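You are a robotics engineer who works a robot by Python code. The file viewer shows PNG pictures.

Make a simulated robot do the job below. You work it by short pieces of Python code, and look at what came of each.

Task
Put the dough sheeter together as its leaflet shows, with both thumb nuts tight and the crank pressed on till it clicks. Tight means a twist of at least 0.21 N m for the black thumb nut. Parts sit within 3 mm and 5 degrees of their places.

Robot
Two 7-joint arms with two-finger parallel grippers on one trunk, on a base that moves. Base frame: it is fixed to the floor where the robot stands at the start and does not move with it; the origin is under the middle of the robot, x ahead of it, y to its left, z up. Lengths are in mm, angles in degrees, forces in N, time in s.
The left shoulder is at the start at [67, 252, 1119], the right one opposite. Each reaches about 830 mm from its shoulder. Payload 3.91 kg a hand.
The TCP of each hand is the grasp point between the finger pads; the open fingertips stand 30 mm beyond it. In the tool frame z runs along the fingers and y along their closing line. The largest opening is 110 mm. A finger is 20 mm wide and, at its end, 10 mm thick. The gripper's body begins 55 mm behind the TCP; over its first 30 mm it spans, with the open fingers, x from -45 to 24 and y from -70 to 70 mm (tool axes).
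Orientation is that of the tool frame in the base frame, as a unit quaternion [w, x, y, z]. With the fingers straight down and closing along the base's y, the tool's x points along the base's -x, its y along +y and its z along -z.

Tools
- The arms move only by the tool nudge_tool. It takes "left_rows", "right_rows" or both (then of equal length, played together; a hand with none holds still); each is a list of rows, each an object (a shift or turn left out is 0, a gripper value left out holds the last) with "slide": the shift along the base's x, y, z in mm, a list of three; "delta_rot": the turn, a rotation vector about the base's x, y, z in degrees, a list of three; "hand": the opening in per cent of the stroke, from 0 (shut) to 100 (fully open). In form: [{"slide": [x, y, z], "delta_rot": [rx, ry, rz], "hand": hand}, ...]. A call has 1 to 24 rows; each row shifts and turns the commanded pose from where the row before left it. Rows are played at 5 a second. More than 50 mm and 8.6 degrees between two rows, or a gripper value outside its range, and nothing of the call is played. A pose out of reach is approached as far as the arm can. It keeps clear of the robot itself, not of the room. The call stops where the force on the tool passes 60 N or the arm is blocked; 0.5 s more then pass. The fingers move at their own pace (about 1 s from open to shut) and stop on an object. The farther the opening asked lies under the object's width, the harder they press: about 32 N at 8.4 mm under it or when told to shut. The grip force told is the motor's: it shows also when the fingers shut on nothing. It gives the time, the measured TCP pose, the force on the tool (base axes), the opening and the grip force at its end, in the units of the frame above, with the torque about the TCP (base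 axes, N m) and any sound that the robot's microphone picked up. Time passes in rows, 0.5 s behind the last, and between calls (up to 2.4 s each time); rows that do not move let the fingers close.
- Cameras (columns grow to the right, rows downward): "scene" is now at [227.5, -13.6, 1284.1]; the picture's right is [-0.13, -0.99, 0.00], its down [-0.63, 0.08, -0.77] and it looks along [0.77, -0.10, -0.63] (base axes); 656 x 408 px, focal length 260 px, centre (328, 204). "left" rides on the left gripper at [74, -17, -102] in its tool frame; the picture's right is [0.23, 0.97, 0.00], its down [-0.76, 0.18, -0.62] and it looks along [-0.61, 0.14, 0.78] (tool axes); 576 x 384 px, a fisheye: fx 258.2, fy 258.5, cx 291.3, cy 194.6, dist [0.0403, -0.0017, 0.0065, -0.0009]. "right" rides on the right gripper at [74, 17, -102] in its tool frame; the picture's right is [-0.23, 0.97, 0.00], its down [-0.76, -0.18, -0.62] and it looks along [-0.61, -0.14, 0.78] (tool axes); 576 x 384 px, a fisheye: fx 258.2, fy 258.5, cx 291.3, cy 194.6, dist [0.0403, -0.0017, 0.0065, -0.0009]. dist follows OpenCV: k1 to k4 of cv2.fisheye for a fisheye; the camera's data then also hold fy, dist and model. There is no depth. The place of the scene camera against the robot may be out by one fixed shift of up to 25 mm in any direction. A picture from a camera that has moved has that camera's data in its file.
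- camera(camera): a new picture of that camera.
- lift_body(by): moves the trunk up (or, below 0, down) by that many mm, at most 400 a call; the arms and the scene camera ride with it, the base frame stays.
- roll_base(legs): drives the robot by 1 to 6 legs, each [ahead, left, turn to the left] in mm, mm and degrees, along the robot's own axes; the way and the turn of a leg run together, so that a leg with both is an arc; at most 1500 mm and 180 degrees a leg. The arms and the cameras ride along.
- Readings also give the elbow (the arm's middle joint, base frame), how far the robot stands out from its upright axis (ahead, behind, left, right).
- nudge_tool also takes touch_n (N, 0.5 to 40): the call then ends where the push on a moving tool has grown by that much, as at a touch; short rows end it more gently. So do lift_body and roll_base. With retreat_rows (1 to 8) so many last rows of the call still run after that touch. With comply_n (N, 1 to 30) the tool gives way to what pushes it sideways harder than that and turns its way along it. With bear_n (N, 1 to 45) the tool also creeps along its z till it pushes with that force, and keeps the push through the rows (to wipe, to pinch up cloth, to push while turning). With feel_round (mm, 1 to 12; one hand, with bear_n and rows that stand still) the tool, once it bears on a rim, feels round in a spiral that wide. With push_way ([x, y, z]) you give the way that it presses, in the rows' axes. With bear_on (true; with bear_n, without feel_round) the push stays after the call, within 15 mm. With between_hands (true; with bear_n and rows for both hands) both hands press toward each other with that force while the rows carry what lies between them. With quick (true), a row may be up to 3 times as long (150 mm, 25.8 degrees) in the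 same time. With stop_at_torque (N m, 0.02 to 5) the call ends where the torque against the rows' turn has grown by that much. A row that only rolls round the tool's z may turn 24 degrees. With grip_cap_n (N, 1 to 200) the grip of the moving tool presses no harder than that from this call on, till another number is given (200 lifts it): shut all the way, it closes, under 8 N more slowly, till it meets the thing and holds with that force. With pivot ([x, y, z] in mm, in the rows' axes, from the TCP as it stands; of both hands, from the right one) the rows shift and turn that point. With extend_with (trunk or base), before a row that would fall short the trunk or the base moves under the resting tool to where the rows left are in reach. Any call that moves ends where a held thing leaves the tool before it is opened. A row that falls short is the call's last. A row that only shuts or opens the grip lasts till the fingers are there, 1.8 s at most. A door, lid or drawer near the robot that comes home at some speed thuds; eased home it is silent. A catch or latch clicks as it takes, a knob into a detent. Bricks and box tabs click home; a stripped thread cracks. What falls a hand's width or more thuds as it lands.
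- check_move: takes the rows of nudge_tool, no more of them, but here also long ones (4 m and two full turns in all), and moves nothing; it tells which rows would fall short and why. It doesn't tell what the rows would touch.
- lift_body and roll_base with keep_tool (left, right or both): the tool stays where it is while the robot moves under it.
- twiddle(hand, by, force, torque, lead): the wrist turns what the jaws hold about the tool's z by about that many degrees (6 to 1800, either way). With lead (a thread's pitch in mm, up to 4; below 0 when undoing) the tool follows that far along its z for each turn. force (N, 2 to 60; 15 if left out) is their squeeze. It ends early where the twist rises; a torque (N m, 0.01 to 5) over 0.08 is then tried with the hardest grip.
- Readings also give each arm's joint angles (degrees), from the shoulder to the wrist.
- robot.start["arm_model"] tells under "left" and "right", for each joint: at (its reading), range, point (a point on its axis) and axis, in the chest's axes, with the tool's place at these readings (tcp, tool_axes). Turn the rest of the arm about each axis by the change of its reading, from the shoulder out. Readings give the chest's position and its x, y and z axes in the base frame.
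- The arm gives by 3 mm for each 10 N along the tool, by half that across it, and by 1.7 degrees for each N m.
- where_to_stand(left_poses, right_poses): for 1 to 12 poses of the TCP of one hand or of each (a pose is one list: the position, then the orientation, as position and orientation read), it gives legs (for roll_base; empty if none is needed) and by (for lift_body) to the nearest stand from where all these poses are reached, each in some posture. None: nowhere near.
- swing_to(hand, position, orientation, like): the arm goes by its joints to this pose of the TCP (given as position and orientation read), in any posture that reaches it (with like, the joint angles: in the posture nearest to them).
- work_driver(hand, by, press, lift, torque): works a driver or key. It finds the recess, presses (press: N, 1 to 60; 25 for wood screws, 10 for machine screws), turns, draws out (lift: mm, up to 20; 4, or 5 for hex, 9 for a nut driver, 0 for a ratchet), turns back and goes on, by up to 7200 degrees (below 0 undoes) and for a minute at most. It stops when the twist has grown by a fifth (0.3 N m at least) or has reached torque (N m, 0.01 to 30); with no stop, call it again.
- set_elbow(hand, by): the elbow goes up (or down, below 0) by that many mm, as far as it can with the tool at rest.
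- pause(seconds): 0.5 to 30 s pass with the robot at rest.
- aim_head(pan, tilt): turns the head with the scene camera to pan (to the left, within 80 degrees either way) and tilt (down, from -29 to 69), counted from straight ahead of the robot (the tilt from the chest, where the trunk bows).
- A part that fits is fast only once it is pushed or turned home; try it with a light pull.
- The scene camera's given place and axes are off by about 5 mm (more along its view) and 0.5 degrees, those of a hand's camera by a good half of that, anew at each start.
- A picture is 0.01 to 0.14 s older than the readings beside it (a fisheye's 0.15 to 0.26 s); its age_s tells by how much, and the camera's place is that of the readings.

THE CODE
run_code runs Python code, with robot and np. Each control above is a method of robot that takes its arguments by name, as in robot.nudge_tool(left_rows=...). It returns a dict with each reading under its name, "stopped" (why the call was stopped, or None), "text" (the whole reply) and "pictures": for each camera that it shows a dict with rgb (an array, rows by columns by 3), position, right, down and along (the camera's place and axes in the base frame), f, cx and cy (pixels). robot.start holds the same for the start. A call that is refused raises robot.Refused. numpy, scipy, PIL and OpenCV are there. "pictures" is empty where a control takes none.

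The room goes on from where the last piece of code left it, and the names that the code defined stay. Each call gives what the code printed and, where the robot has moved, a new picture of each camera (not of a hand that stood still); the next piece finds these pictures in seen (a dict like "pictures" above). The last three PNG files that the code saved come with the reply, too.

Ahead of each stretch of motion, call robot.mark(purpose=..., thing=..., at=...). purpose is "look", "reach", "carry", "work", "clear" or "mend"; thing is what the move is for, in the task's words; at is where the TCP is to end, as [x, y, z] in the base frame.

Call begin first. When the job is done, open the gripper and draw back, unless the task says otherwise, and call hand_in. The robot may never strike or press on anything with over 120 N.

Request:
begin()

```text
The code runs in /workdir/runs/start0.
t: 0.0
left_position: [425.5, 80.3, 1270.5]
left_orientation: [0.001, -0.001, 1.0, -0.001]
left_wrist_force: [0.3, -0.6, 0.1]
left_ft_torque: [0.03, -0.04, -0.01]
left_gripper_width: 110.3
left_gripper_force: 0.0
left_joint angles: [154.3, 19.2, -78.5, 81.9, -56.5, 115.2, -106.0]
left_elbow: [324.5, 333.0, 1314.9]
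right_position: [349.8, -254.1, 1298.4]
right_orientation: [0.0, 0.0, 1.0, 0.0]
right_wrist_force: [-0.3, -0.7, 0.7]
right_ft_torque: [0.0, -0.04, 0.0]
right_gripper_width: 110.2
right_gripper_force: 0.1
right_joint angles: [21.4, 142.4, 45.8, 98.3, -31.5, 103.6, -138.0]
right_elbow: [120.9, -437.6, 1390.6]
trunk travel left (down, up): [-384.0, 131.0]
robot x, y, heading: [1.0, 2.5, 0.0]
stands out: [470.0, 297.0, 406.0, 519.0]
chest position: [49.2, 0.6, 1128.3]
chest axes: [[0.8807, 0.0, -0.4737], [0.0, 1.0, 0.0], [0.4737, 0.0, 0.8807]]
head pan, tilt: [-7.3, 39.4]
at 0 s; pictures: scene, right, left
```

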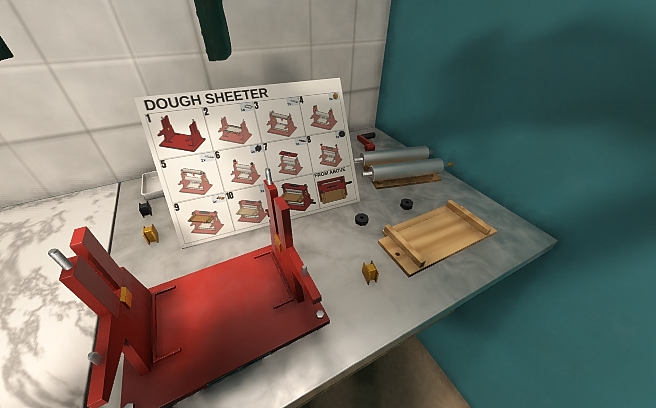

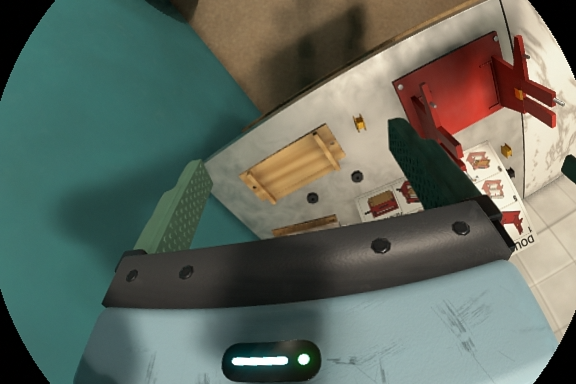

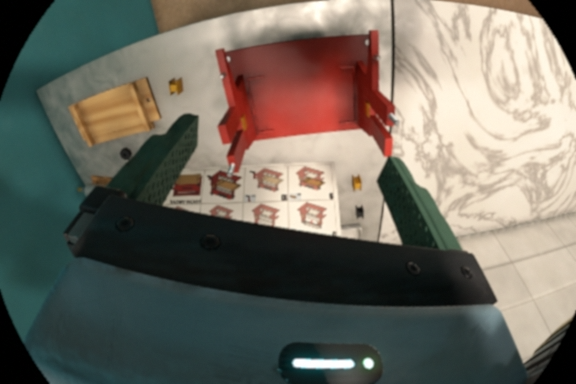

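```python
from PIL import Image
import cv2, json
print(robot.start.keys())
for k,v in robot.start['pictures'].items():
    print(k,{a:b for a,b in v.items() if a!='rgb'})
print(robot.start['arm_model'])
def crop(p,box,s,name):
    im=Image.fromarray(p['rgb'] if isinstance(p,dict) else p).crop(box)
    im=im.resize((int(im.width*s),int(im.height*s)),Image.LANCZOS); im.save(name)
P0=robot.start['pictures']
crop(P0['scene'],(125,70,375,255),5,'a.png')
crop(P0['scene'],(330,115,530,295),6,'b.png')
crop(P0['scene'],(30,150,350,408),4,'c.png')
```

```text
dict_keys(['stopped', 'text', 't', 'left_position', 'left_orientation', 'left_wrist_force', 'left_ft_torque', 'left_gripper_width', 'left_gripper_force', 'left_joint angles', 'left_elbow', 'right_position', 'right_orientation', 'right_wrist_force', 'right_ft_torque', 'right_gripper_width', 'right_gripper_force', 'right_joint angles', 'right_elbow', 'trunk travel left (down, up)', 'robot x, y, heading', 'stands out', 'chest position', 'chest axes', 'head pan, tilt', 'pictures', 'arm_model'])
scene {'position': array([ 227.5,  -13.6, 1284.1]), 'right': array([-0.1265, -0.992 ,  0.    ]), 'down': array([-0.6292,  0.0803, -0.7731]), 'along': array([ 0.7669, -0.0978, -0.6343]), 'f': 259.6, 'cx': 328.0, 'cy': 204.0, 'age_s': 0.115}
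right {'position': array([ 278.8, -237. , 1401.4]), 'right': array([ 2.265e-01,  9.740e-01, -4.000e-04]), 'down': array([ 0.7626, -0.177 ,  0.6221]), 'along': array([ 0.6059, -0.1412, -0.7829]), 'f': 258.2, 'cx': 291.3, 'cy': 194.6, 'fy': 258.5, 'dist': array([ 0.0403, -0.0017,  0.0065, -0.0009]), 'model': 'fisheye', 'age_s': 0.22}
left {'position': array([ 351.2,   61.3, 1372.2]), 'right': array([-0.2291,  0.9734, -0.0027]), 'down': array([0.7611, 0.1808, 0.6229]), 'along': array([ 0.6068,  0.1407, -0.7822]), 'f': 258.2, 'cx': 291.3, 'cy': 194.6, 'fy': 258.5, 'dist': array([ 0.0403, -0.0017,  0.0065, -0.0009]), 'model': 'fisheye', 'age_s': 0.233}
{'left': {'at': [154.27, 19.25, -78.45, 81.91, -56.49, 115.16, -105.98], 'range': [[-66.0, 170.0], [-23.0, 147.0], [-147.0, 147.0], [2.0, 144.0], [-164.0, 164.0], [-115.0, 115.0], [-172.0, 172.0]], 'point': [[20.0, 182.0, 0.0], [20.0, 252.0, 0.0], [60.9, 284.9, 84.9], [155.2, 334.0, 294.4], [169.3, 262.2, 366.6], [173.0, 80.6, 469.7], [199.1, 80.5, 421.3]], 'axis': [[0.0, -1.0, 0.0], [-0.9009, 0.0, 0.4341], [-0.4098, -0.3297, -0.8505], [0.9113, -0.189, -0.3658], [-0.0179, 0.8694, -0.4937], [0.8461, 0.2763, 0.4558], [-0.4746, 0.0011, 0.8802]], 'slides': [False, False, False, False, False, False, False], 'tcp': [263.2, 80.4, 302.5], 'tool_axes': [[-0.8802, -0.001, -0.4746], [-0.0004, 1.0, -0.0014], [0.4746, -0.0011, -0.8802]]}, 'right': {'at': [21.39, 142.36, 45.85, 98.26, -31.54, 103.59, -138.03], 'range': [[-66.0, 170.0], [-23.0, 147.0], [-147.0, 147.0], [2.0, 144.0], [-164.0, 164.0], [-115.0, 115.0], [-172.0, 172.0]], 'point': [[20.0, -182.0, 0.0], [20.0, -252.0, 0.0], [-8.8, -313.0, 73.6], [-61.5, -438.2, 265.2], [-16.3, -390.0, 344.0], [93.4, -254.2, 458.7], [119.4, -254.2, 410.3]], 'axis': [[0.0, -1.0, 0.0], [-0.9311, 0.0,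 -0.3648], [-0.2888, -0.6108, 0.7373], [-0.8232, 0.5516, 0.1344], [0.5251, 0.6499, 0.5494], [-0.5888, 0.7436, -0.3169], [0.4739, 0.0, -0.8806]], 'slides': [False, False, False, False, False, False, False], 'tcp': [183.4, -254.2, 291.4], 'tool_axes': [[-0.8806, 0.0001, -0.4739], [0.0001, 1.0, 0.0], [0.4739, 0.0, -0.8806]]}}
at 0 s; pictures: a.png, b.png, c.png
```

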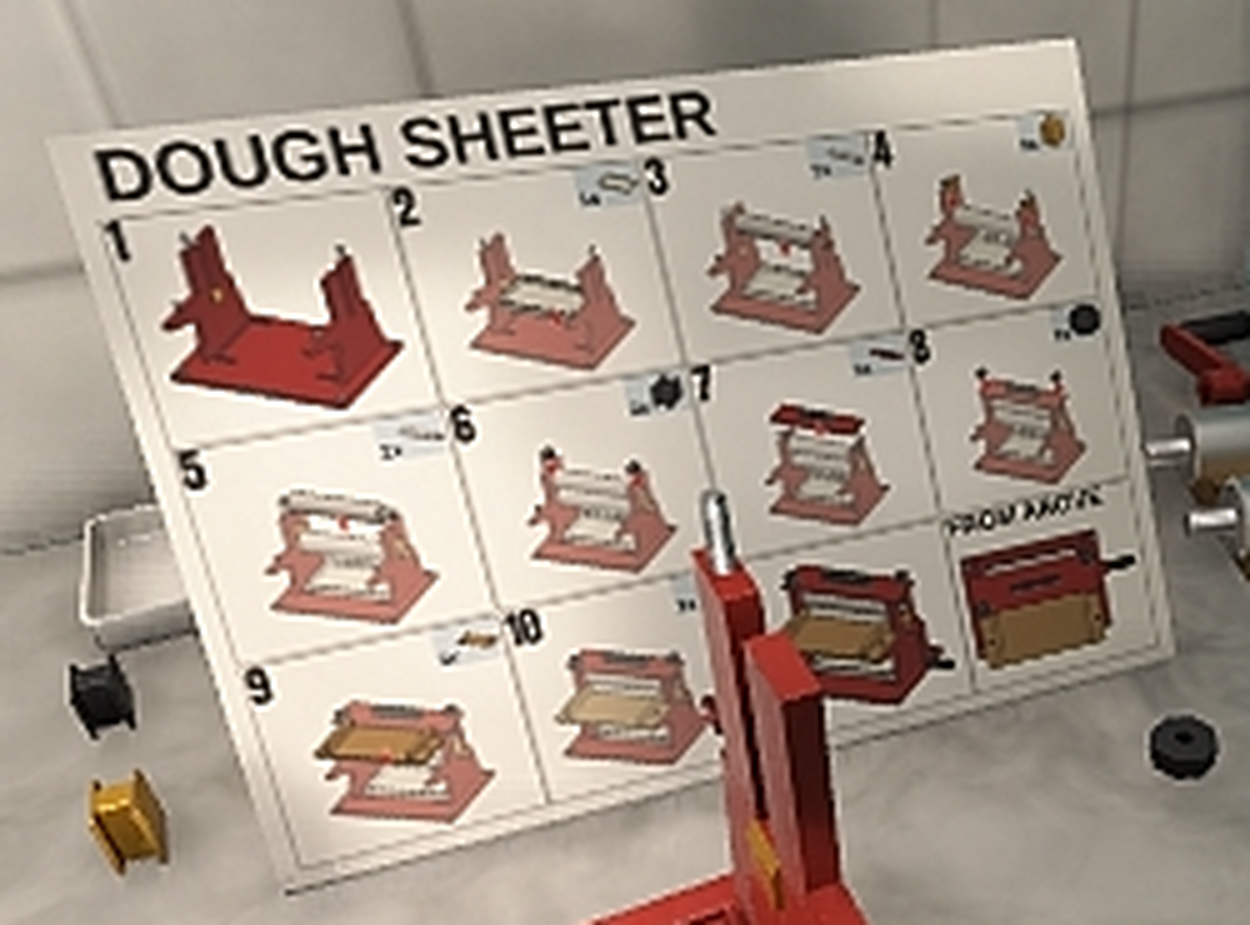

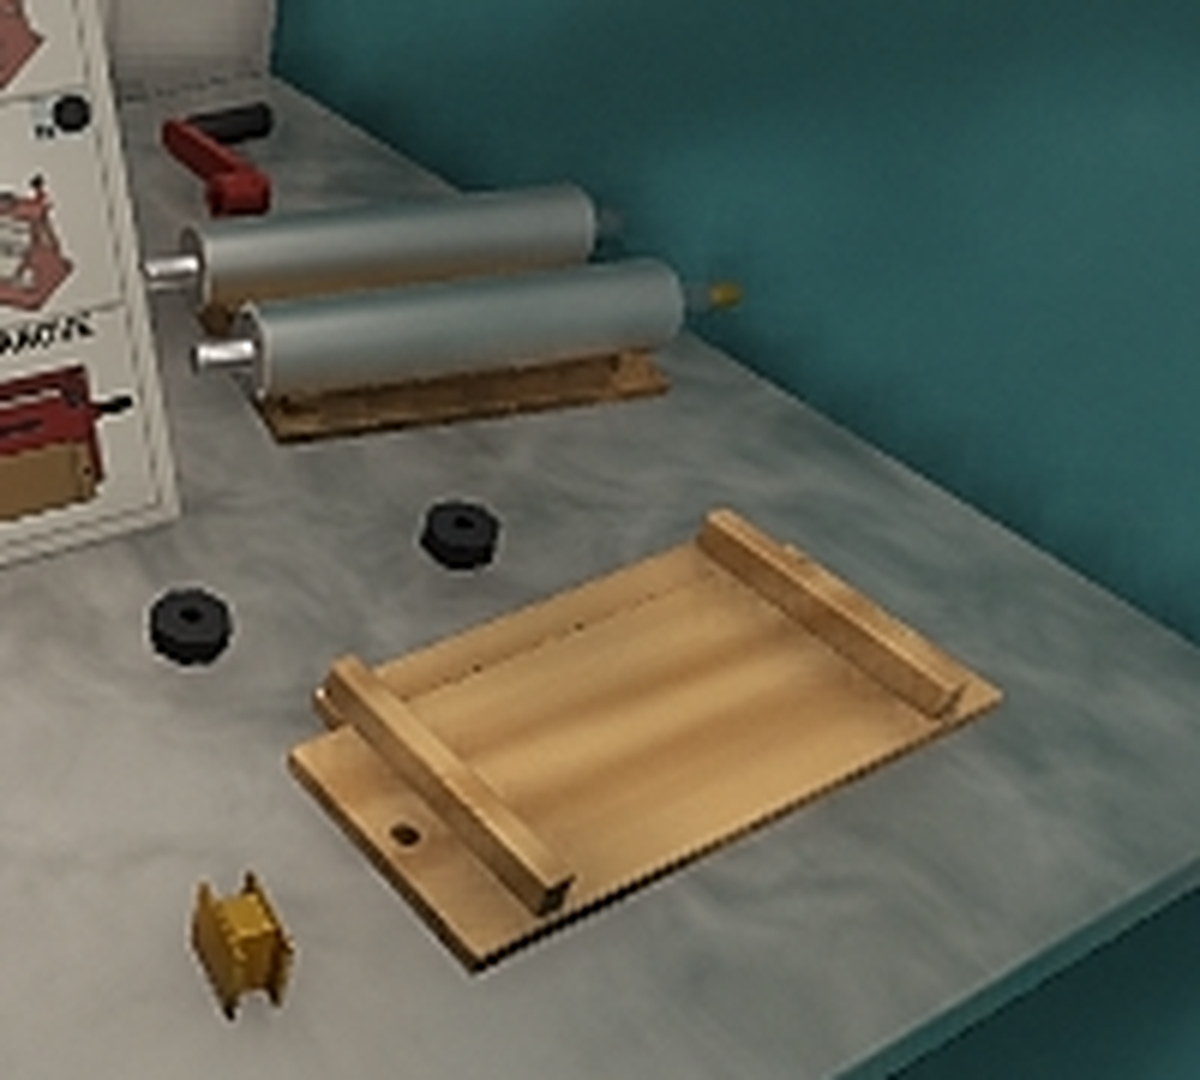

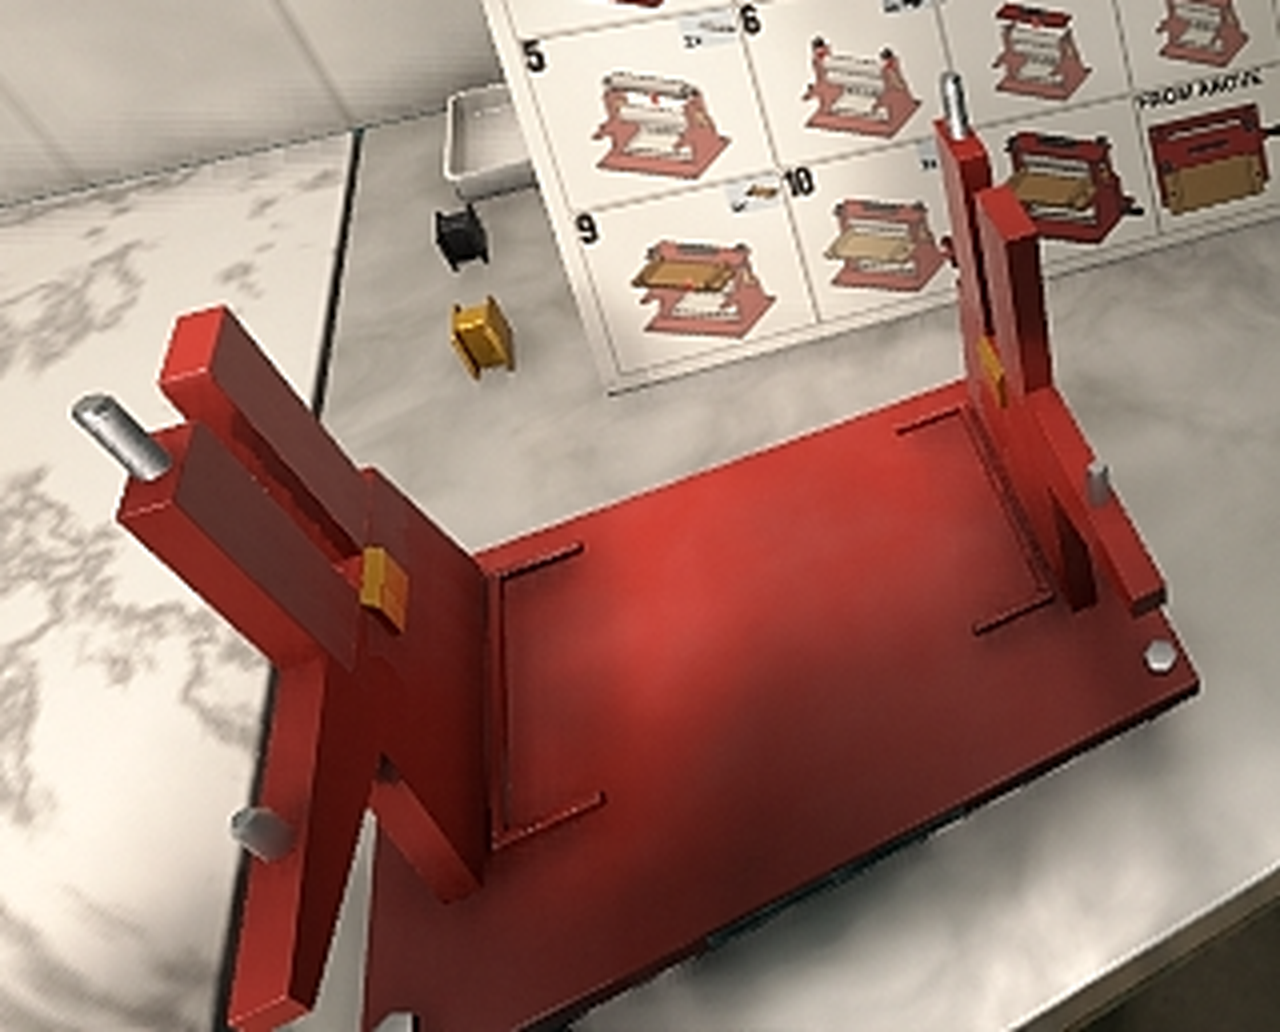

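```python
from scipy.spatial.transform import Rotation as Rot
def ray(p,u,v):
    if p.get('model')=='fisheye':
        K=np.array([[p['f'],0,p['cx']],[0,p['fy'],p['cy']],[0,0,1]])
        x=(u-p['cx'])/p['f']; y=(v-p['cy'])/p['fy']; td=np.hypot(x,y); k=p['dist']; t=td
        for i in range(20):
            t=t-(t*(1+k[0]*t**2+k[1]*t**4+k[2]*t**6+k[3]*t**8)-td)/(1+3*k[0]*t**2+5*k[1]*t**4+7*k[2]*t**6+9*k[3]*t**8)
        s=np.sin(t)/max(td,1e-9)
        d=x*s*p['right']+y*s*p['down']+np.cos(t)*p['along']
    else:
        d=(u-p['cx'])/p['f']*p['right']+(v-p['cy'])/p['f']*p['down']+p['along']
    return np.array(p['position'],float),d/np.linalg.norm(d)
def proj(p,X):
    X=np.atleast_2d(np.array(X,float))-p['position']
    x=X@p['right'];y=X@p['down'];z=X@p['along']
    if p.get('model')=='fisheye':
        r=np.hypot(x,y);t=np.arctan2(r,z);k=p['dist']
        td=t*(1+k[0]*t**2+k[1]*t**4+k[2]*t**6+k[3]*t**8)
        return np.stack([p['cx']+p['f']*td*x/np.maximum(r,1e-9),p['cy']+p['fy']*td*y/np.maximum(r,1e-9)],-1)
    return np.stack([p['cx']+p['f']*x/z,p['cy']+p['f']*y/z],-1)
def tri(*obs):
    A=np.zeros((3,3));b=np.zeros(3);rs=[]
    for p,u,v in obs:
        o,d=ray(p,u,v);M=np.eye(3)-np.outer(d,d);A+=M;b+=M@o;rs.append((o,M))
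    X=np.linalg.solve(A,b)
    return X.round(1),[round(float(np.linalg.norm(M@(X-o))),1) for o,M in rs]
def onz(p,u,v,z):
    o,d=ray(p,u,v);return (o+d*(z-o[2])/d[2]).round(1)
from PIL import ImageDraw
def crop(p,box,s,name,step=10,pts=None,lines=None):
    im=Image.fromarray(p['rgb'] if isinstance(p,dict) else p).crop(box)
    im=im.resize((int(im.width*s),int(im.height*s)),Image.BICUBIC)
    d=ImageDraw.Draw(im)
    if step:
        for u in range((box[0]//step+1)*step,box[2],step):
            x=(u+.5-box[0])*s; d.line([x,0,x,6],fill='cyan'); d.text((x-8,7),str(u),fill='cyan')
            for v in range((box[1]//step+1)*step,box[3],step):
                y=(v+.5-box[1])*s; d.ellipse([x-1,y-1,x+1,y+1],fill='cyan')
        for v in range((box[1]//step+1)*step,box[3],step):
            y=(v+.5-box[1])*s; d.line([0,y,6,y],fill='cyan'); d.text((7,y-5),str(v),fill='cyan')
    T=lambda uv:((uv[0]+.5-box[0])*s,(uv[1]+.5-box[1])*s)
    if pts is not None:
        for uv in proj(p,pts):
            x,y=T(uv); d.line([x-5,y,x+5,y],fill='lime'); d.line([x,y-5,x,y+5],fill='lime')
    if lines is not None:
        for a,b in lines:
            uv=proj(p,np.linspace(a,b,8)); d.line([T(q) for q in uv],fill='lime')
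    im.save(name)
def avg(cam,n=6):
    ps=[robot.camera(camera=cam)['pictures'][cam] for i in range(n)]
    p=dict(ps[-1]); p['rgb']=np.mean([q['rgb'] for q in ps],0).round().astype(np.uint8); return p
S0=avg('scene');L0=avg('left');R0=avg('right')
crop(L0,(200,20,420,250),5,'a.png')
crop(R0,(340,10,576,230),5,'b.png')
crop(R0,(190,100,400,250),5,'c.png')
```

```text
at 0 s; pictures: a.png, b.png, c.png
```

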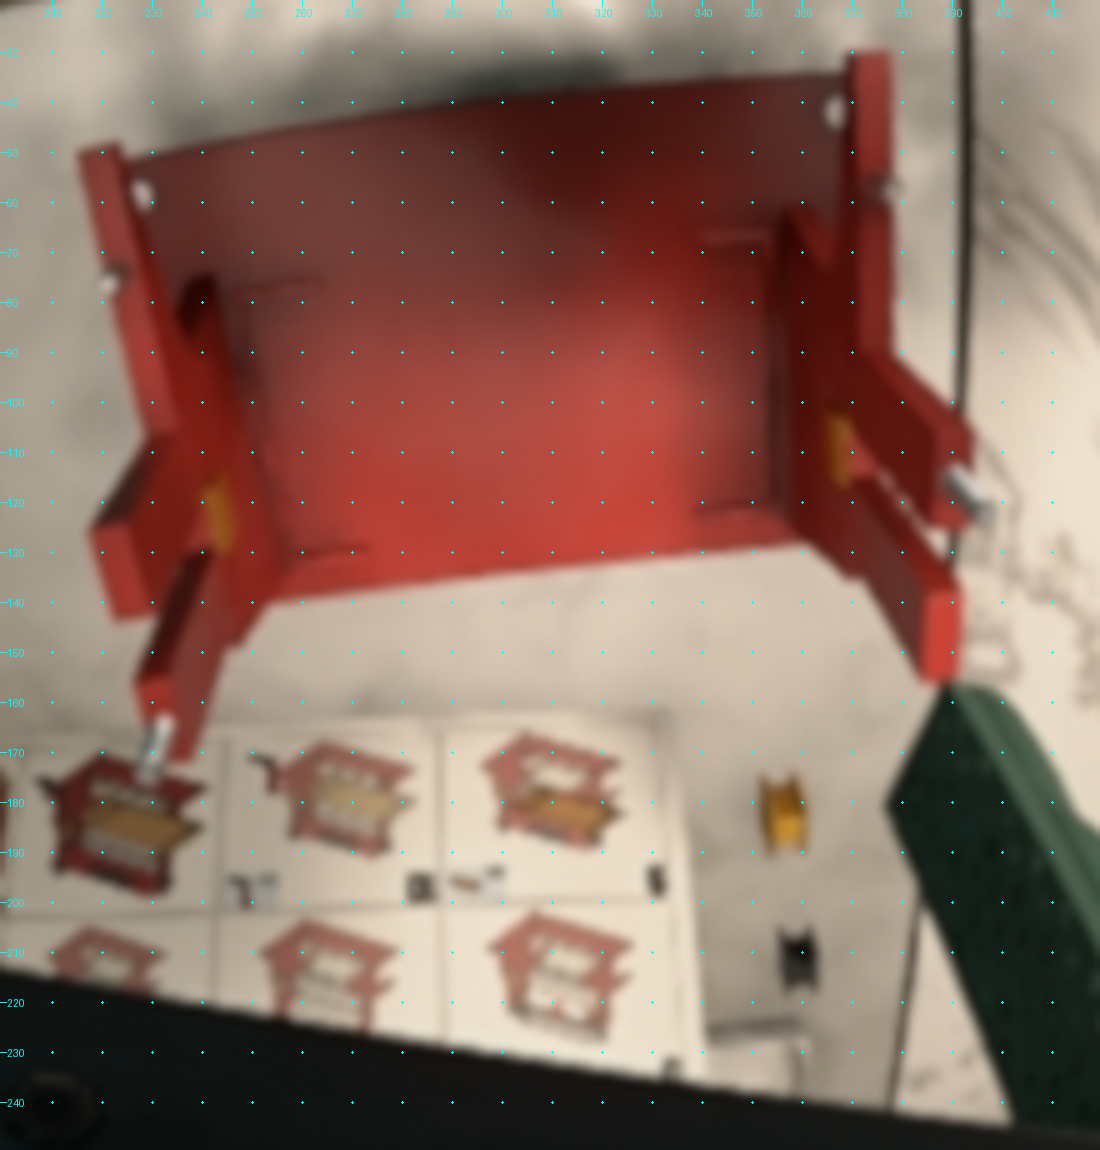

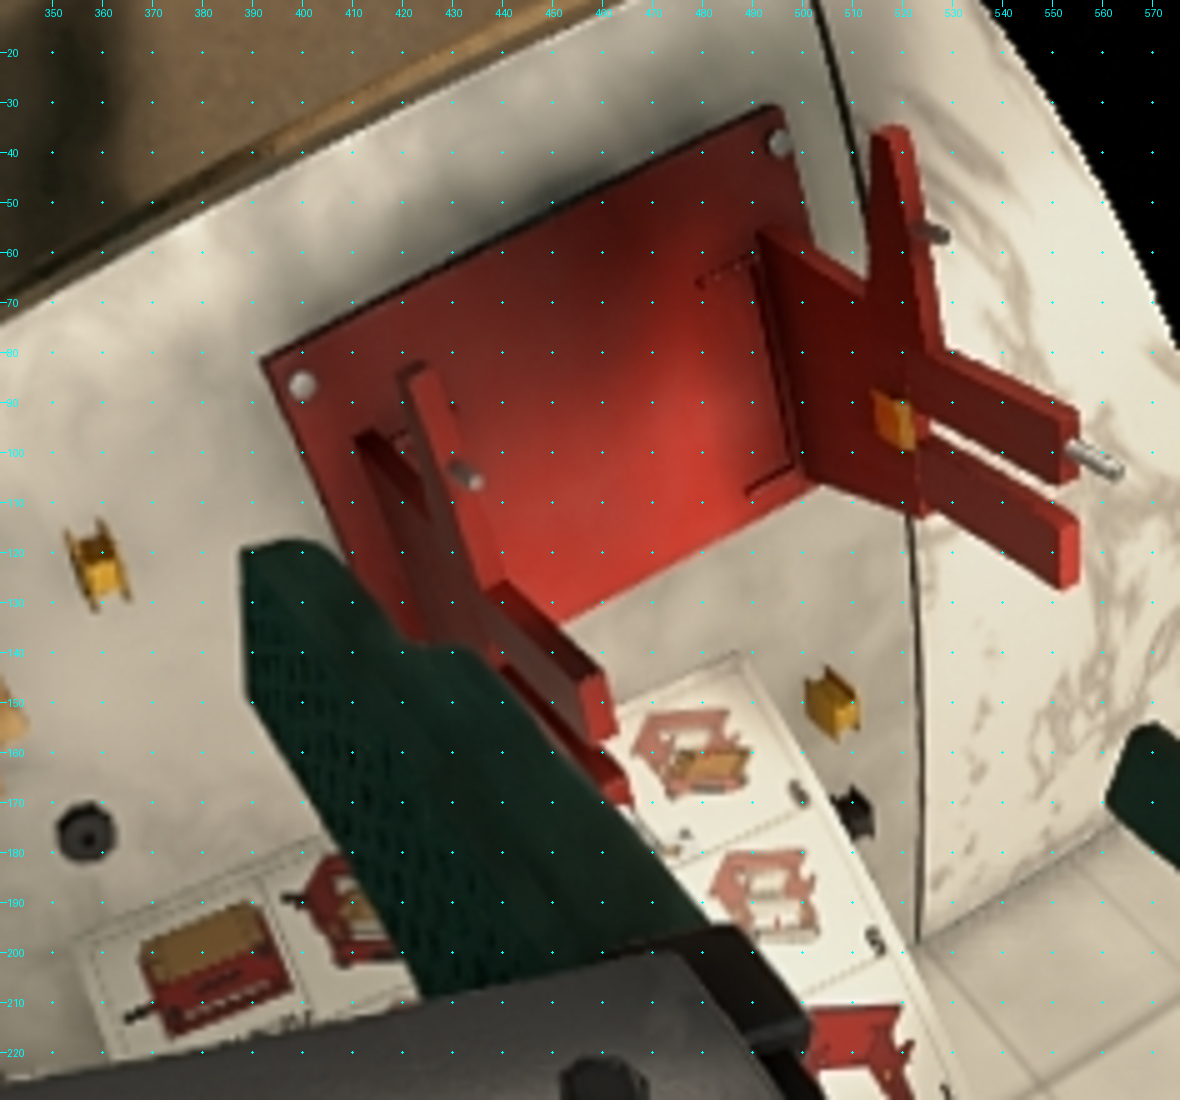

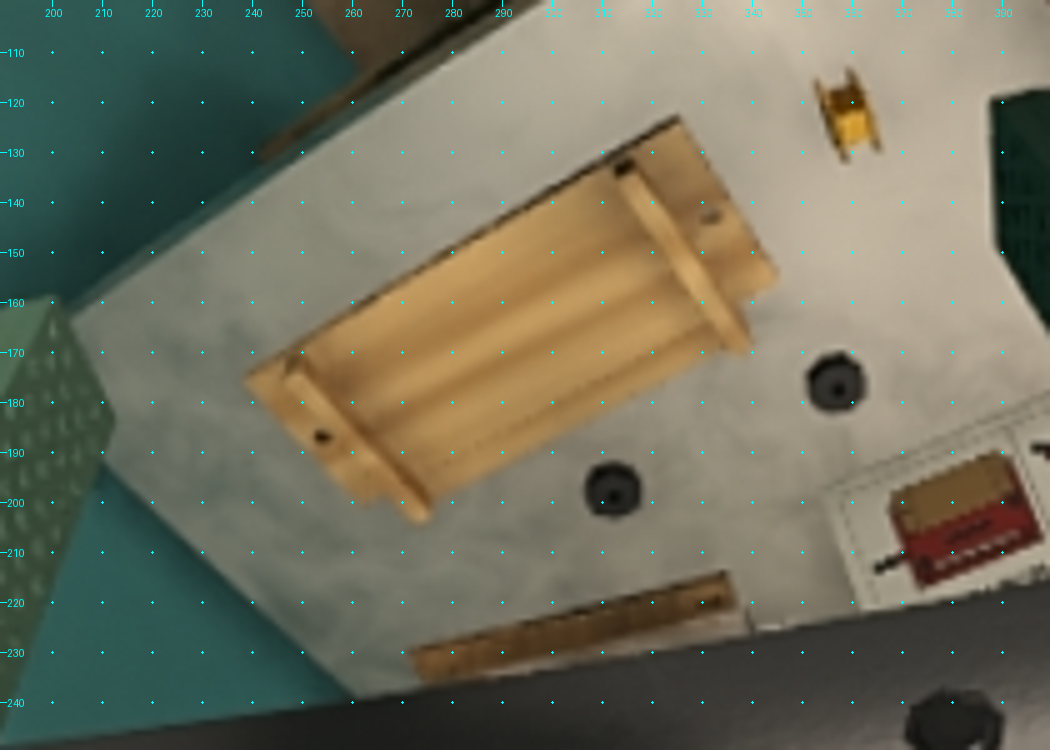

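```python
crop(S0,(30,160,200,408),5,'a.png')
crop(S0,(230,150,420,340),6,'b.png')
crop(L0,(30,40,220,200),5,'c.png')
```

```text
at 0 s; pictures: a.png, b.png, c.png
```

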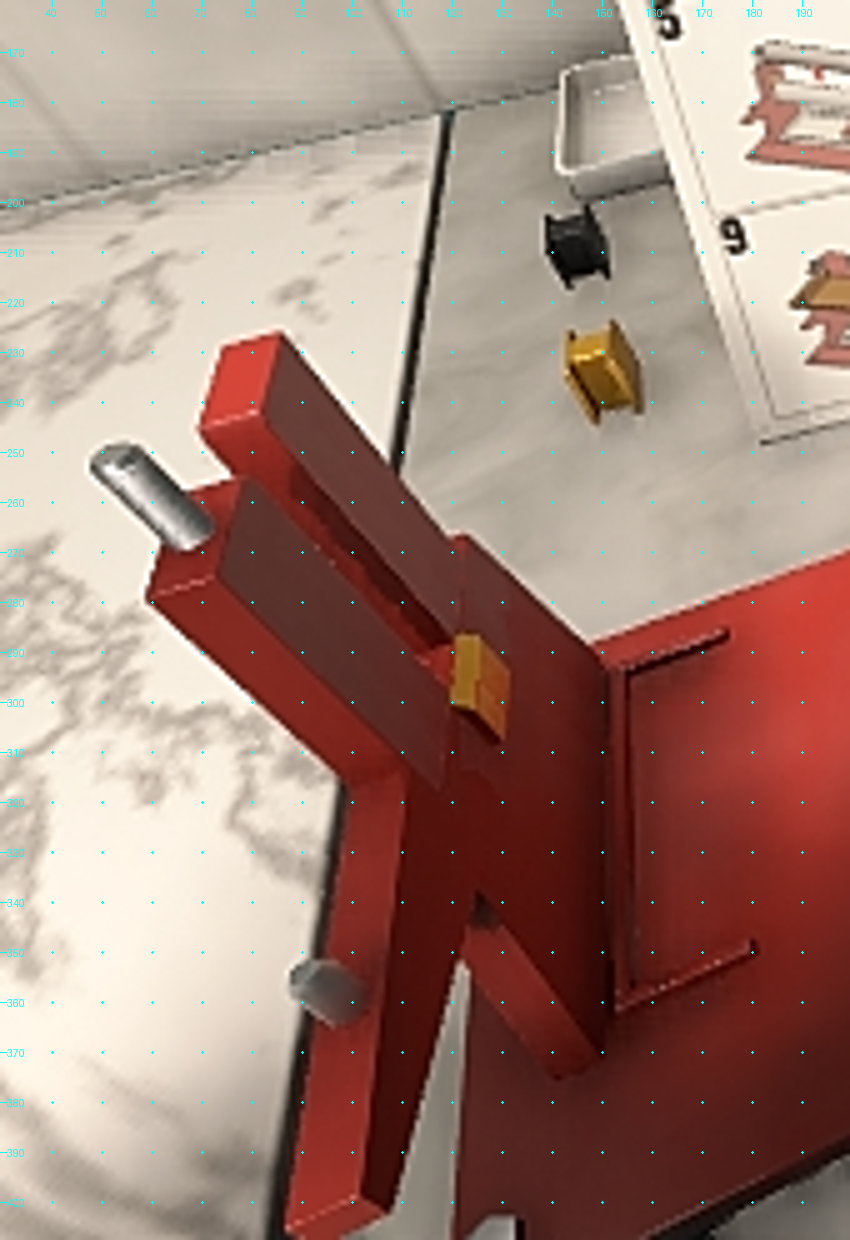

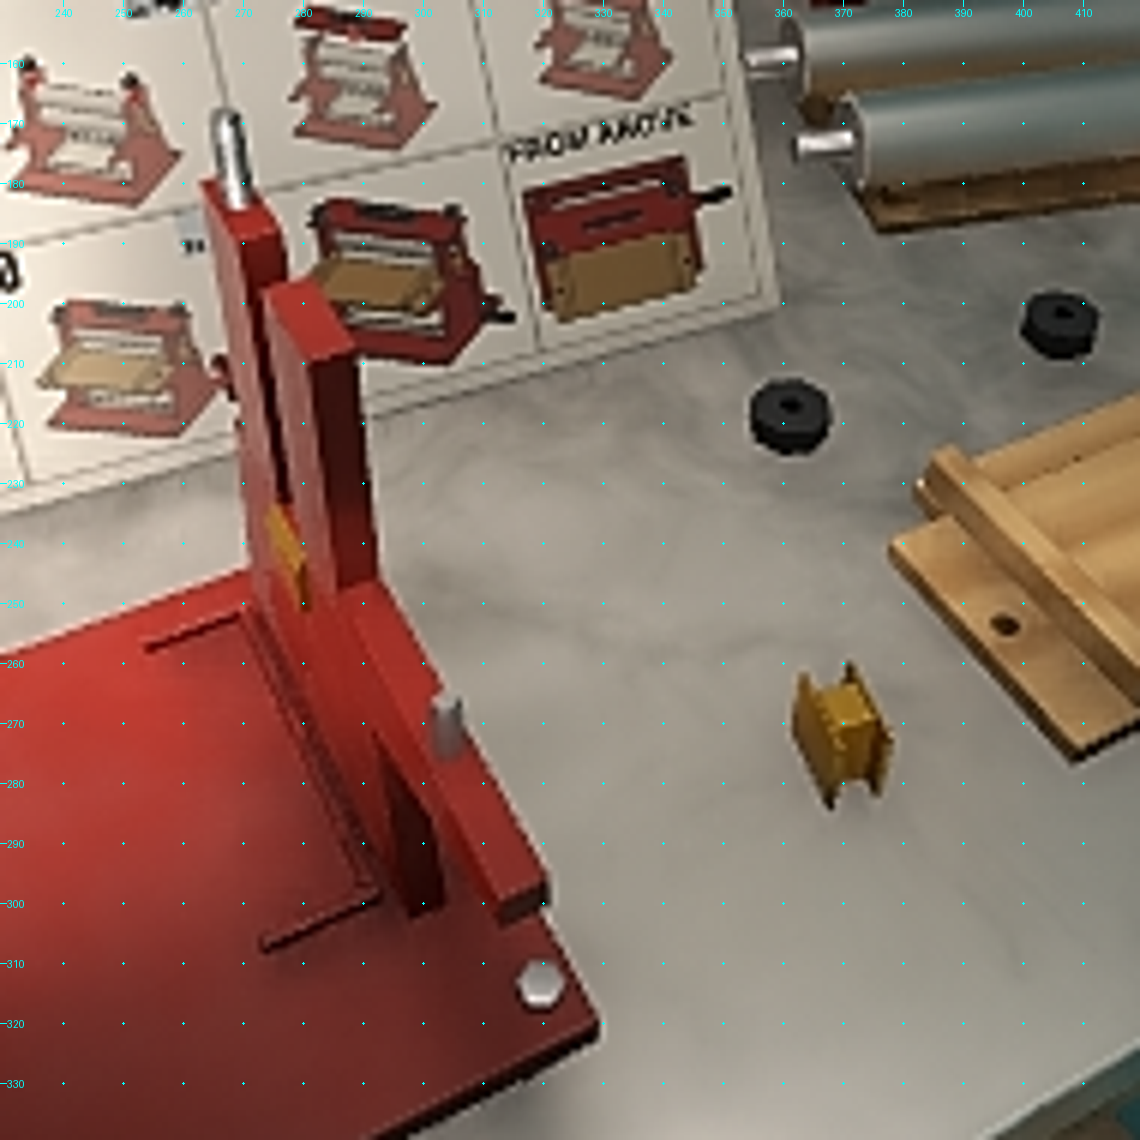

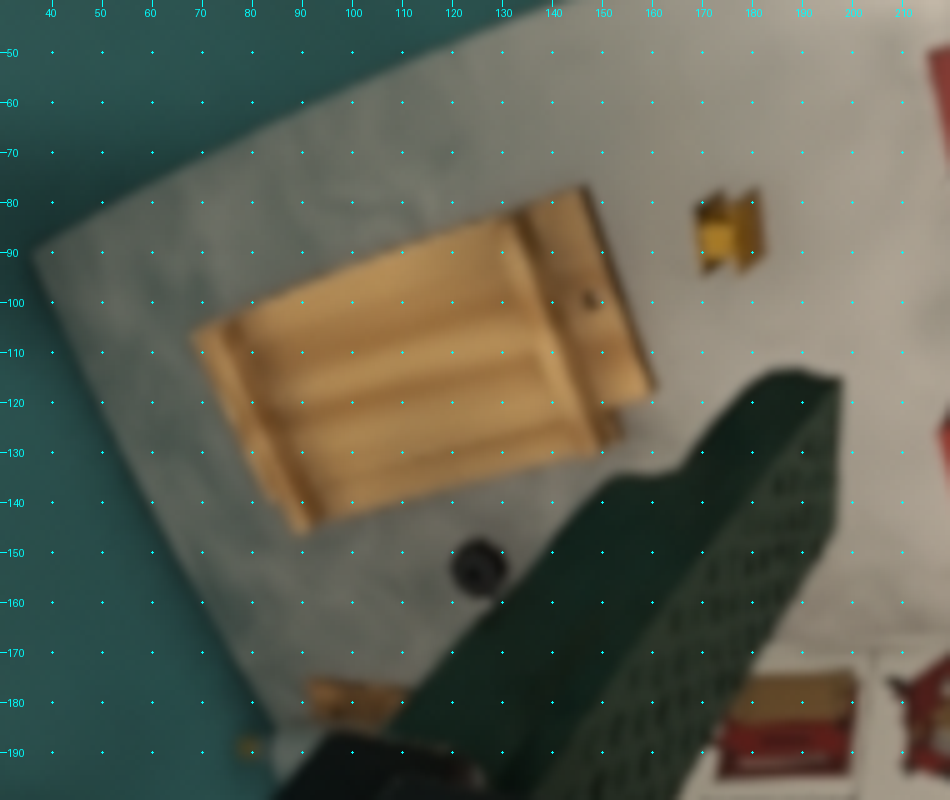

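```python
M={
'studL_top':dict(S=(52.5,251.5),L=(396,122),R=(563,104)),
'studR_top':dict(S=(267.3,169),L=(229,174)),
'pinL_top':dict(S=(91.5,355),L=(378,57.5),R=(528,56.8)),
'pinR_top':dict(S=(304,267),L=(221.5,76.5),R=(434.5,105.7)),
'boltR':dict(S=(319.5,313),L=(228,58.5),R=(400,86.5)),
'boltL':dict(L=(366.5,42),R=(495.5,38)),
'baseFR':dict(S=(329.2,320),R=(392,82)),
'holeL':dict(S=(397,253.7),L=(147.5,99.5),R=(331.8,143)),
'boardFL':dict(S=(408.7,274.5),L=(145.5,77),R=(325,124)),
'boardBL':dict(S=(377.5,241),L=(160.5,118),R=(345.5,154.5)),
'nutR':dict(S=(406.3,201.5),L=(124.7,153.8),R=(312.3,198.7)),
'nutL':dict(S=(361.2,217),R=(357,177.3)),
'brassR':dict(S=(369,266.8),L=(172.5,87.5),R=(360,124.5)),
'brassL':dict(S=(148.2,229),L=(357,185.5),R=(508.5,152.5)),
'blackL':dict(S=(144,206),L=(360,213.5),R=(512,173.5)),
'leafBL':dict(S=(182,248),L=(333,162),R=(487,140)),
'postLB_fl':dict(S=(69.3,244.8),L=(392,137),R=(555.3,114)),
'postLB_br':dict(S=(86,226),L=(384,155.5),R=(551.3,127.5)),
'postRF_fl':dict(S=(281.7,209.7),L=(224,124),R=(459.5,143.3)),
'postRF_br':dict(S=(281.5,195.7),L=(222.3,143.5),R=(458.5,157.5)),
'armR_fl':dict(S=(312.5,299),L=(223,48.5),R=(424.5,83)),
'armL_fr':dict(S=(101.3,398.5),L=(370,30.5),R=(516,36)),
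}
C=dict(S=S0,L=L0,R=R0)
for k,v in M.items():
    print(k,tri(*[(C[c],*uv) for c,uv in v.items()]), tri(*[(C[c],*uv) for c,uv in v.items() if c!='S']) if 'L' in v and 'R' in v else '')
```

```text
studL_top (array([ 433.4,  221.9, 1081.4]), [13.7, 6.8, 7.6]) (array([ 435.9,  214.6, 1080.4]), [1.7, 1.7])
studR_top (array([ 550.6,   27.4, 1092.4]), [4.6, 4.6]) 
pinL_top (array([370.6, 200.7, 992.7]), [13.8, 7.2, 7.6]) (array([373.3, 192.1, 994.6]), [1.9, 1.9])
pinR_top (array([455.7, -16. , 988.6]), [7.7, 5.8, 3.7]) (array([454.6, -20.8, 995.3]), [1.6, 1.6])
boltR (array([452.6, -35.2, 863.6]), [8.1, 6.1, 4.9]) (array([451.5, -39.9, 872.5]), [2.7, 2.7])
boltL (array([357.7, 201.3, 880.7]), [0.7, 0.7]) (array([357.7, 201.3, 880.7]), [0.7, 0.7])
baseFR (array([453.9, -44. , 829.6]), [1.3, 1.3]) 
holeL (array([ 562.5, -206.8,  862.6]), [6.6, 5.3, 4.2]) (array([ 559.1, -207.4,  873.6]), [2.0, 2.0])
boardFL (array([ 514. , -214.5,  856.7]), [6.3, 5.1, 4.6]) (array([ 511.5, -214.8,  867.8]), [2.4, 2.4])
boardBL (array([ 604.5, -177.5,  858.2]), [6.1, 4.9, 2.8]) (array([ 600.8, -179. ,  867.2]), [1.2, 1.2])
nutR (array([ 710.8, -279.8,  872.8]), [4.5, 3.9, 2.8]) (array([ 707.1, -280.4,  877.9]), [2.1, 2.1])
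nutL (array([ 685.3, -154.6,  854.8]), [0.8, 0.8]) 
brassR (array([ 521.9, -137.7,  880.9]), [8.4, 6.6, 3.1]) (array([ 518.8, -141.1,  890.3]), [1.2, 1.2])
brassL (array([663.2, 299.7, 892.1]), [13.7, 7.0, 7.1]) (array([664.4, 293.2, 889.6]), [1.3, 1.3])
blackL (array([747.2, 343.4, 889.3]), [12.8, 6.3, 6.6]) (array([749.3, 338.5, 885.4]), [0.4, 0.4])
leafBL (array([631.7, 233.7, 860.7]), [13.4, 7.9, 5.8]) (array([630.4, 224.5, 863.7]), [0.6, 0.6])
postLB_fl (array([ 464.1,  238. , 1058.2]), [13.9, 6.6, 8.5]) (array([ 466.6,  231.4, 1056. ]), [2.8, 2.8])
postLB_br (array([ 495.8,  239.8, 1056. ]), [13.4, 6.3, 7.8]) (array([ 498.5,  234.5, 1052.4]), [2.0, 2.0])
postRF_fl (array([ 504.8,    7.3, 1050.7]), [8.0, 5.3, 3.9]) (array([ 503.6,    2.3, 1052.4]), [1.5, 1.5])
postRF_br (array([ 533.2,    8. , 1053. ]), [7.6, 4.9, 3.4]) (array([ 532. ,    3.4, 1054.3]), [0.7, 0.7])
armR_fl (array([418.3, -24.6, 966.2]), [8.0, 6.0, 4.5]) (array([417.6, -29.6, 972.4]), [2.5, 2.5])
armL_fr (array([335.6, 182. , 974.7]), [14.6, 7.8, 7.3]) (array([338.6, 173.8, 975.1]), [0.9, 0.9])
at 0 s; pictures: none, as the robot has not moved
```

```python
from scipy.optimize import least_squares
S0['cam']='scene';L0['cam']='left';R0['cam']='right'
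CAL={'scene':np.zeros(6),'left':np.zeros(6),'right':np.zeros(6)}
def cor(p,cal=None):
    c=(cal or CAL)[p['cam']]
    Rm=np.stack([p['right'],p['down'],p['along']],1)
    U,_,Vt=np.linalg.svd(Rm);Rm=U@Vt
    q=dict(p);q['position']=np.array(p['position'])+Rm@c[:3]
    R2=Rm@Rot.from_rotvec(np.radians(c[3:])).as_matrix()
    q['right'],q['down'],q['along']=R2.T
    return q
PICS=dict(S=S0,L=L0,R=R0)
SIG={'scene':np.array([15,15,15,.5,.5,.5]),'left':np.array([2,2,3,.3,.3,.3]),'right':np.array([2,2,3,.3,.3,.3])}
def bundle(M,extra=None):
    names=list(M);X0=np.array([tri(*[(cor(PICS[c]),*uv) for c,uv in M[k].items()])[0] for k in names])
    cams=list(CAL)
    def f(x):
        cal={c:x[6*i:6*i+6] for i,c in enumerate(cams)};X=x[18:].reshape(-1,3)
        r=[cal[c]/SIG[c] for c in cams]
        for pn,p in PICS.items():
            idx=[i for i,k in enumerate(names) if pn in M[k]]
            if idx: r.append(((proj(cor(p,cal),X[idx])-np.array([M[names[i]][pn] for i in idx]))/0.6).ravel())
        if extra: r.append(np.array(extra(dict(zip(names,X)),cal)))
        return np.concatenate(r)
    s=least_squares(f,np.concatenate([np.concatenate([CAL[c] for c in cams]),X0.ravel()]),loss='soft_l1')
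    for i,c in enumerate(cams): CAL[c]=s.x[6*i:6*i+6]; print(c,CAL[c].round(2))
    X=dict(zip(names,s.x[18:].reshape(-1,3)))
    return X
X=bundle(M)
TH=np.radians(21.3)
def uv(P):
    P=np.array(P,float);c,s=np.cos(TH),np.sin(TH);return np.array([P[0]*c+P[1]*s,-P[0]*s+P[1]*c,P[2]]).round(1)
def xy(P):
    P=np.array(P,float);c,s=np.cos(TH),np.sin(TH);return np.array([P[0]*c-P[1]*s,P[0]*s+P[1]*c,P[2]])
for k in X: print(k,X[k].round(1),uv(X[k]),[round(float(np.linalg.norm(proj(cor(PICS[c]),X[k])[0]-o)),1) for c,o in M[k].items()])
```

```text
scene [ 7.75 -1.29 17.11  0.03  0.25 -0.69]
left [-0.39  1.56  0.2   0.01  0.12 -0.03]
right [-0.01 -1.83 -0.76  0.01  0.04  0.01]
studL_top [ 436.1  218.  1077.2] [ 485.5   44.7 1077.2] [0.3, 0.4, 0.6]
studR_top [ 566.2   21.6 1077.1] [ 535.4 -185.5 1077.1] [0.0, 0.0]
pinL_top [372.8 194.5 991.4] [418.   45.8 991.4] [0.2, 0.1, 0.6]
pinR_top [454.7 -20.5 993.1] [ 416.2 -184.2  993.1] [0.6, 0.3, 0.6]
boltR [451.3 -39.8 873.7] [ 406.  -201.   873.7] [0.4, 1.0, 0.3]
boltL [357.5 202.9 878.8] [406.8  59.2 878.8] [0.3, 0.3]
baseFR [442.1 -54.9 866.2] [ 391.9 -211.7  866.2] [0.1, 0.1]
holeL [ 560.1 -206.9  869.9] [ 446.7 -396.3  869.9] [0.5, 0.3, 0.4]
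boardFL [ 512.  -214.2  865.4] [ 399.2 -385.6  865.4] [0.2, 0.2, 0.4]
boardBL [ 601.6 -178.5  864.8] [ 495.7 -384.8  864.8] [0.2, 0.3, 0.2]
nutR [ 708.2 -279.4  877. ] [ 558.4 -517.5  877. ] [0.4, 0.4, 0.2]
nutL [ 667.  -157.1  875.9] [ 564.4 -388.7  875.9] [0.2, 0.2]
brassR [ 519.5 -139.6  889. ] [ 433.3 -318.8  889. ] [1.4, 0.5, 0.5]
brassL [663.9 294.1 890.1] [725.4  32.8 890.1] [0.1, 0.1, 0.1]
blackL [749.3 338.9 885.4] [821.2  43.6 885.4] [0.5, 0.4, 0.5]
leafBL [631.5 227.5 860.6] [671.  -17.5 860.6] [0.2, 0.5, 0.2]
postLB_fl [ 466.1  233.4 1054.9] [ 519.    48.1 1054.9] [0.1, 0.4, 1.0]
postLB_br [ 498.   235.1 1052.8] [ 549.4   38.2 1052.8] [0.2, 0.4, 0.2]
postRF_fl [ 503.6    3.  1052.3] [ 470.3 -180.1 1052.3] [0.2, 0.1, 0.2]
postRF_br [ 532.2    3.9 1053.9] [ 497.3 -189.7 1053.9] [0.4, 0.6, 0.6]
armR_fl [417.8 -28.9 973.3] [ 378.7 -178.7  973.3] [0.6, 0.9, 0.5]
armL_fr [338.1 175.4 975.6] [378.8  40.6 975.6] [0.5, 0.7, 0.8]
at 0 s; pictures: none, as the robot has not moved
```

```python
Sc=cor(S0)
for n,(a,b,z) in dict(leafBR=(358.5,201.5,860),tblFR=(557,240,860),tblBR=(375,128,860),tblBL=(120,181.5,860),tblF=(395,338,860),trayFL=(141,193,885),trayBL=(142,173,885),
  rol1L=(362,174,900),rol1R=(453,164,900),rol2L=(354,160,900),rol2R=(434,151,900),crankhub=(370,146,875),crankend=(359,136,875),crankh=(375,135,875),rackFL=(376,188,860),rackFR=(441,180,860)).items():
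    print(n,onz(Sc,a,b,z),uv(onz(Sc,a,b,z)))
for n,(a,b) in dict(TL=(134,98),TR=(340,77.5)).items():
    o,d=ray(Sc,a,b)
    for z in (1060,1080,1100,1120): print(n,uv(onz(Sc,a,b,z)))
print(robot.start['text'])
crop(S0,(130,85,250,185),10,'a.png',step=0)
crop(S0,(240,80,360,180),10,'b.png',step=0)
crop(S0,(160,140,360,250),6,'c.png',step=0)
```

```text
leafBR [ 743.  -168.5  860. ] [ 631.  -426.9  860. ]
tblFR [ 564.4 -572.1  860. ] [ 318. -738.  860.]
tblBR [1189.8 -331.6  860. ] [ 988.1 -741.1  860. ]
tblBL [900.9 470.5 860. ] [1010.3  111.1  860. ]
tblF [ 405.2 -153.   860. ] [ 321.9 -289.7  860. ]
trayFL [803.  366.1 885. ] [881.1  49.4 885. ]
trayBL [898.  401.9 885. ] [982.6  48.2 885. ]
rol1L [ 808.  -188.5  900. ] [ 684.3 -469.1  900. ]
rol1R [ 832.3 -457.3  900. ] [ 609.3 -728.4  900. ]
rol2L [ 882.9 -182.1  900. ] [ 756.4 -490.4  900. ]
rol2R [ 912.  -437.2  900. ] [ 690.9 -738.6  900. ]
crankhub [1012.2 -264.8  875. ] [ 846.9 -614.4  875. ]
crankend [1092.1 -244.6  875. ] [ 928.6 -624.6  875. ]
crankh [1094.8 -304.1  875. ] [ 909.6 -681.   875. ]
rackFL [ 795.7 -228.7  860. ] [ 658.3 -502.1  860. ]
rackFR [ 814.1 -424.9  860. ] [ 604.1 -691.6  860. ]
TL [ 1.0416e+03 -1.0000e+00  1.0600e+03]
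TL [ 964.4  -11.1 1080. ]
TL [ 887.3  -21.2 1100. ]
TL [ 810.2  -31.2 1120. ]
TR [ 991.7 -573.9 1060. ]
TR [ 919.3 -530.6 1080. ]
TR [ 846.8 -487.1 1100. ]
TR [ 774.3 -443.7 1120. ]
t: 0.0
left_position: [425.5, 80.3, 1270.5]
left_orientation: [0.001, -0.001, 1.0, -0.001]
left_wrist_force: [0.3, -0.6, 0.1]
left_ft_torque: [0.03, -0.04, -0.01]
left_gripper_width: 110.3
left_gripper_force: 0.0
left_joint angles: [154.3, 19.2, -78.5, 81.9, -56.5, 115.2, -106.0]
left_elbow: [324.5, 333.0, 1314.9]
right_position: [349.8, -254.1, 1298.4]
right_orientation: [0.0, 0.0, 1.0, 0.0]
right_wrist_force: [-0.3, -0.7, 0.7]
right_ft_torque: [0.0, -0.04, 0.0]
right_gripper_width: 110.2
right_gripper_force: 0.1
right_joint angles: [21.4, 142.4, 45.8, 98.3, -31.5, 103.6, -138.0]
right_elbow: [120.9, -437.6, 1390.6]
trunk travel left (down, up): [-384.0, 131.0]
robot x, y, heading: [1.0, 2.5, 0.0]
stands out: [470.0, 297.0, 406.0, 519.0]
chest position: [49.2, 0.6, 1128.3]
chest axes: [[0.8807, 0.0, -0.4737], [0.0, 1.0, 0.0], [0.4737, 0.0, 0.8807]]
head pan, tilt: [-7.3, 39.4]
at 0 s; pictures: a.png, b.png, c.png
```

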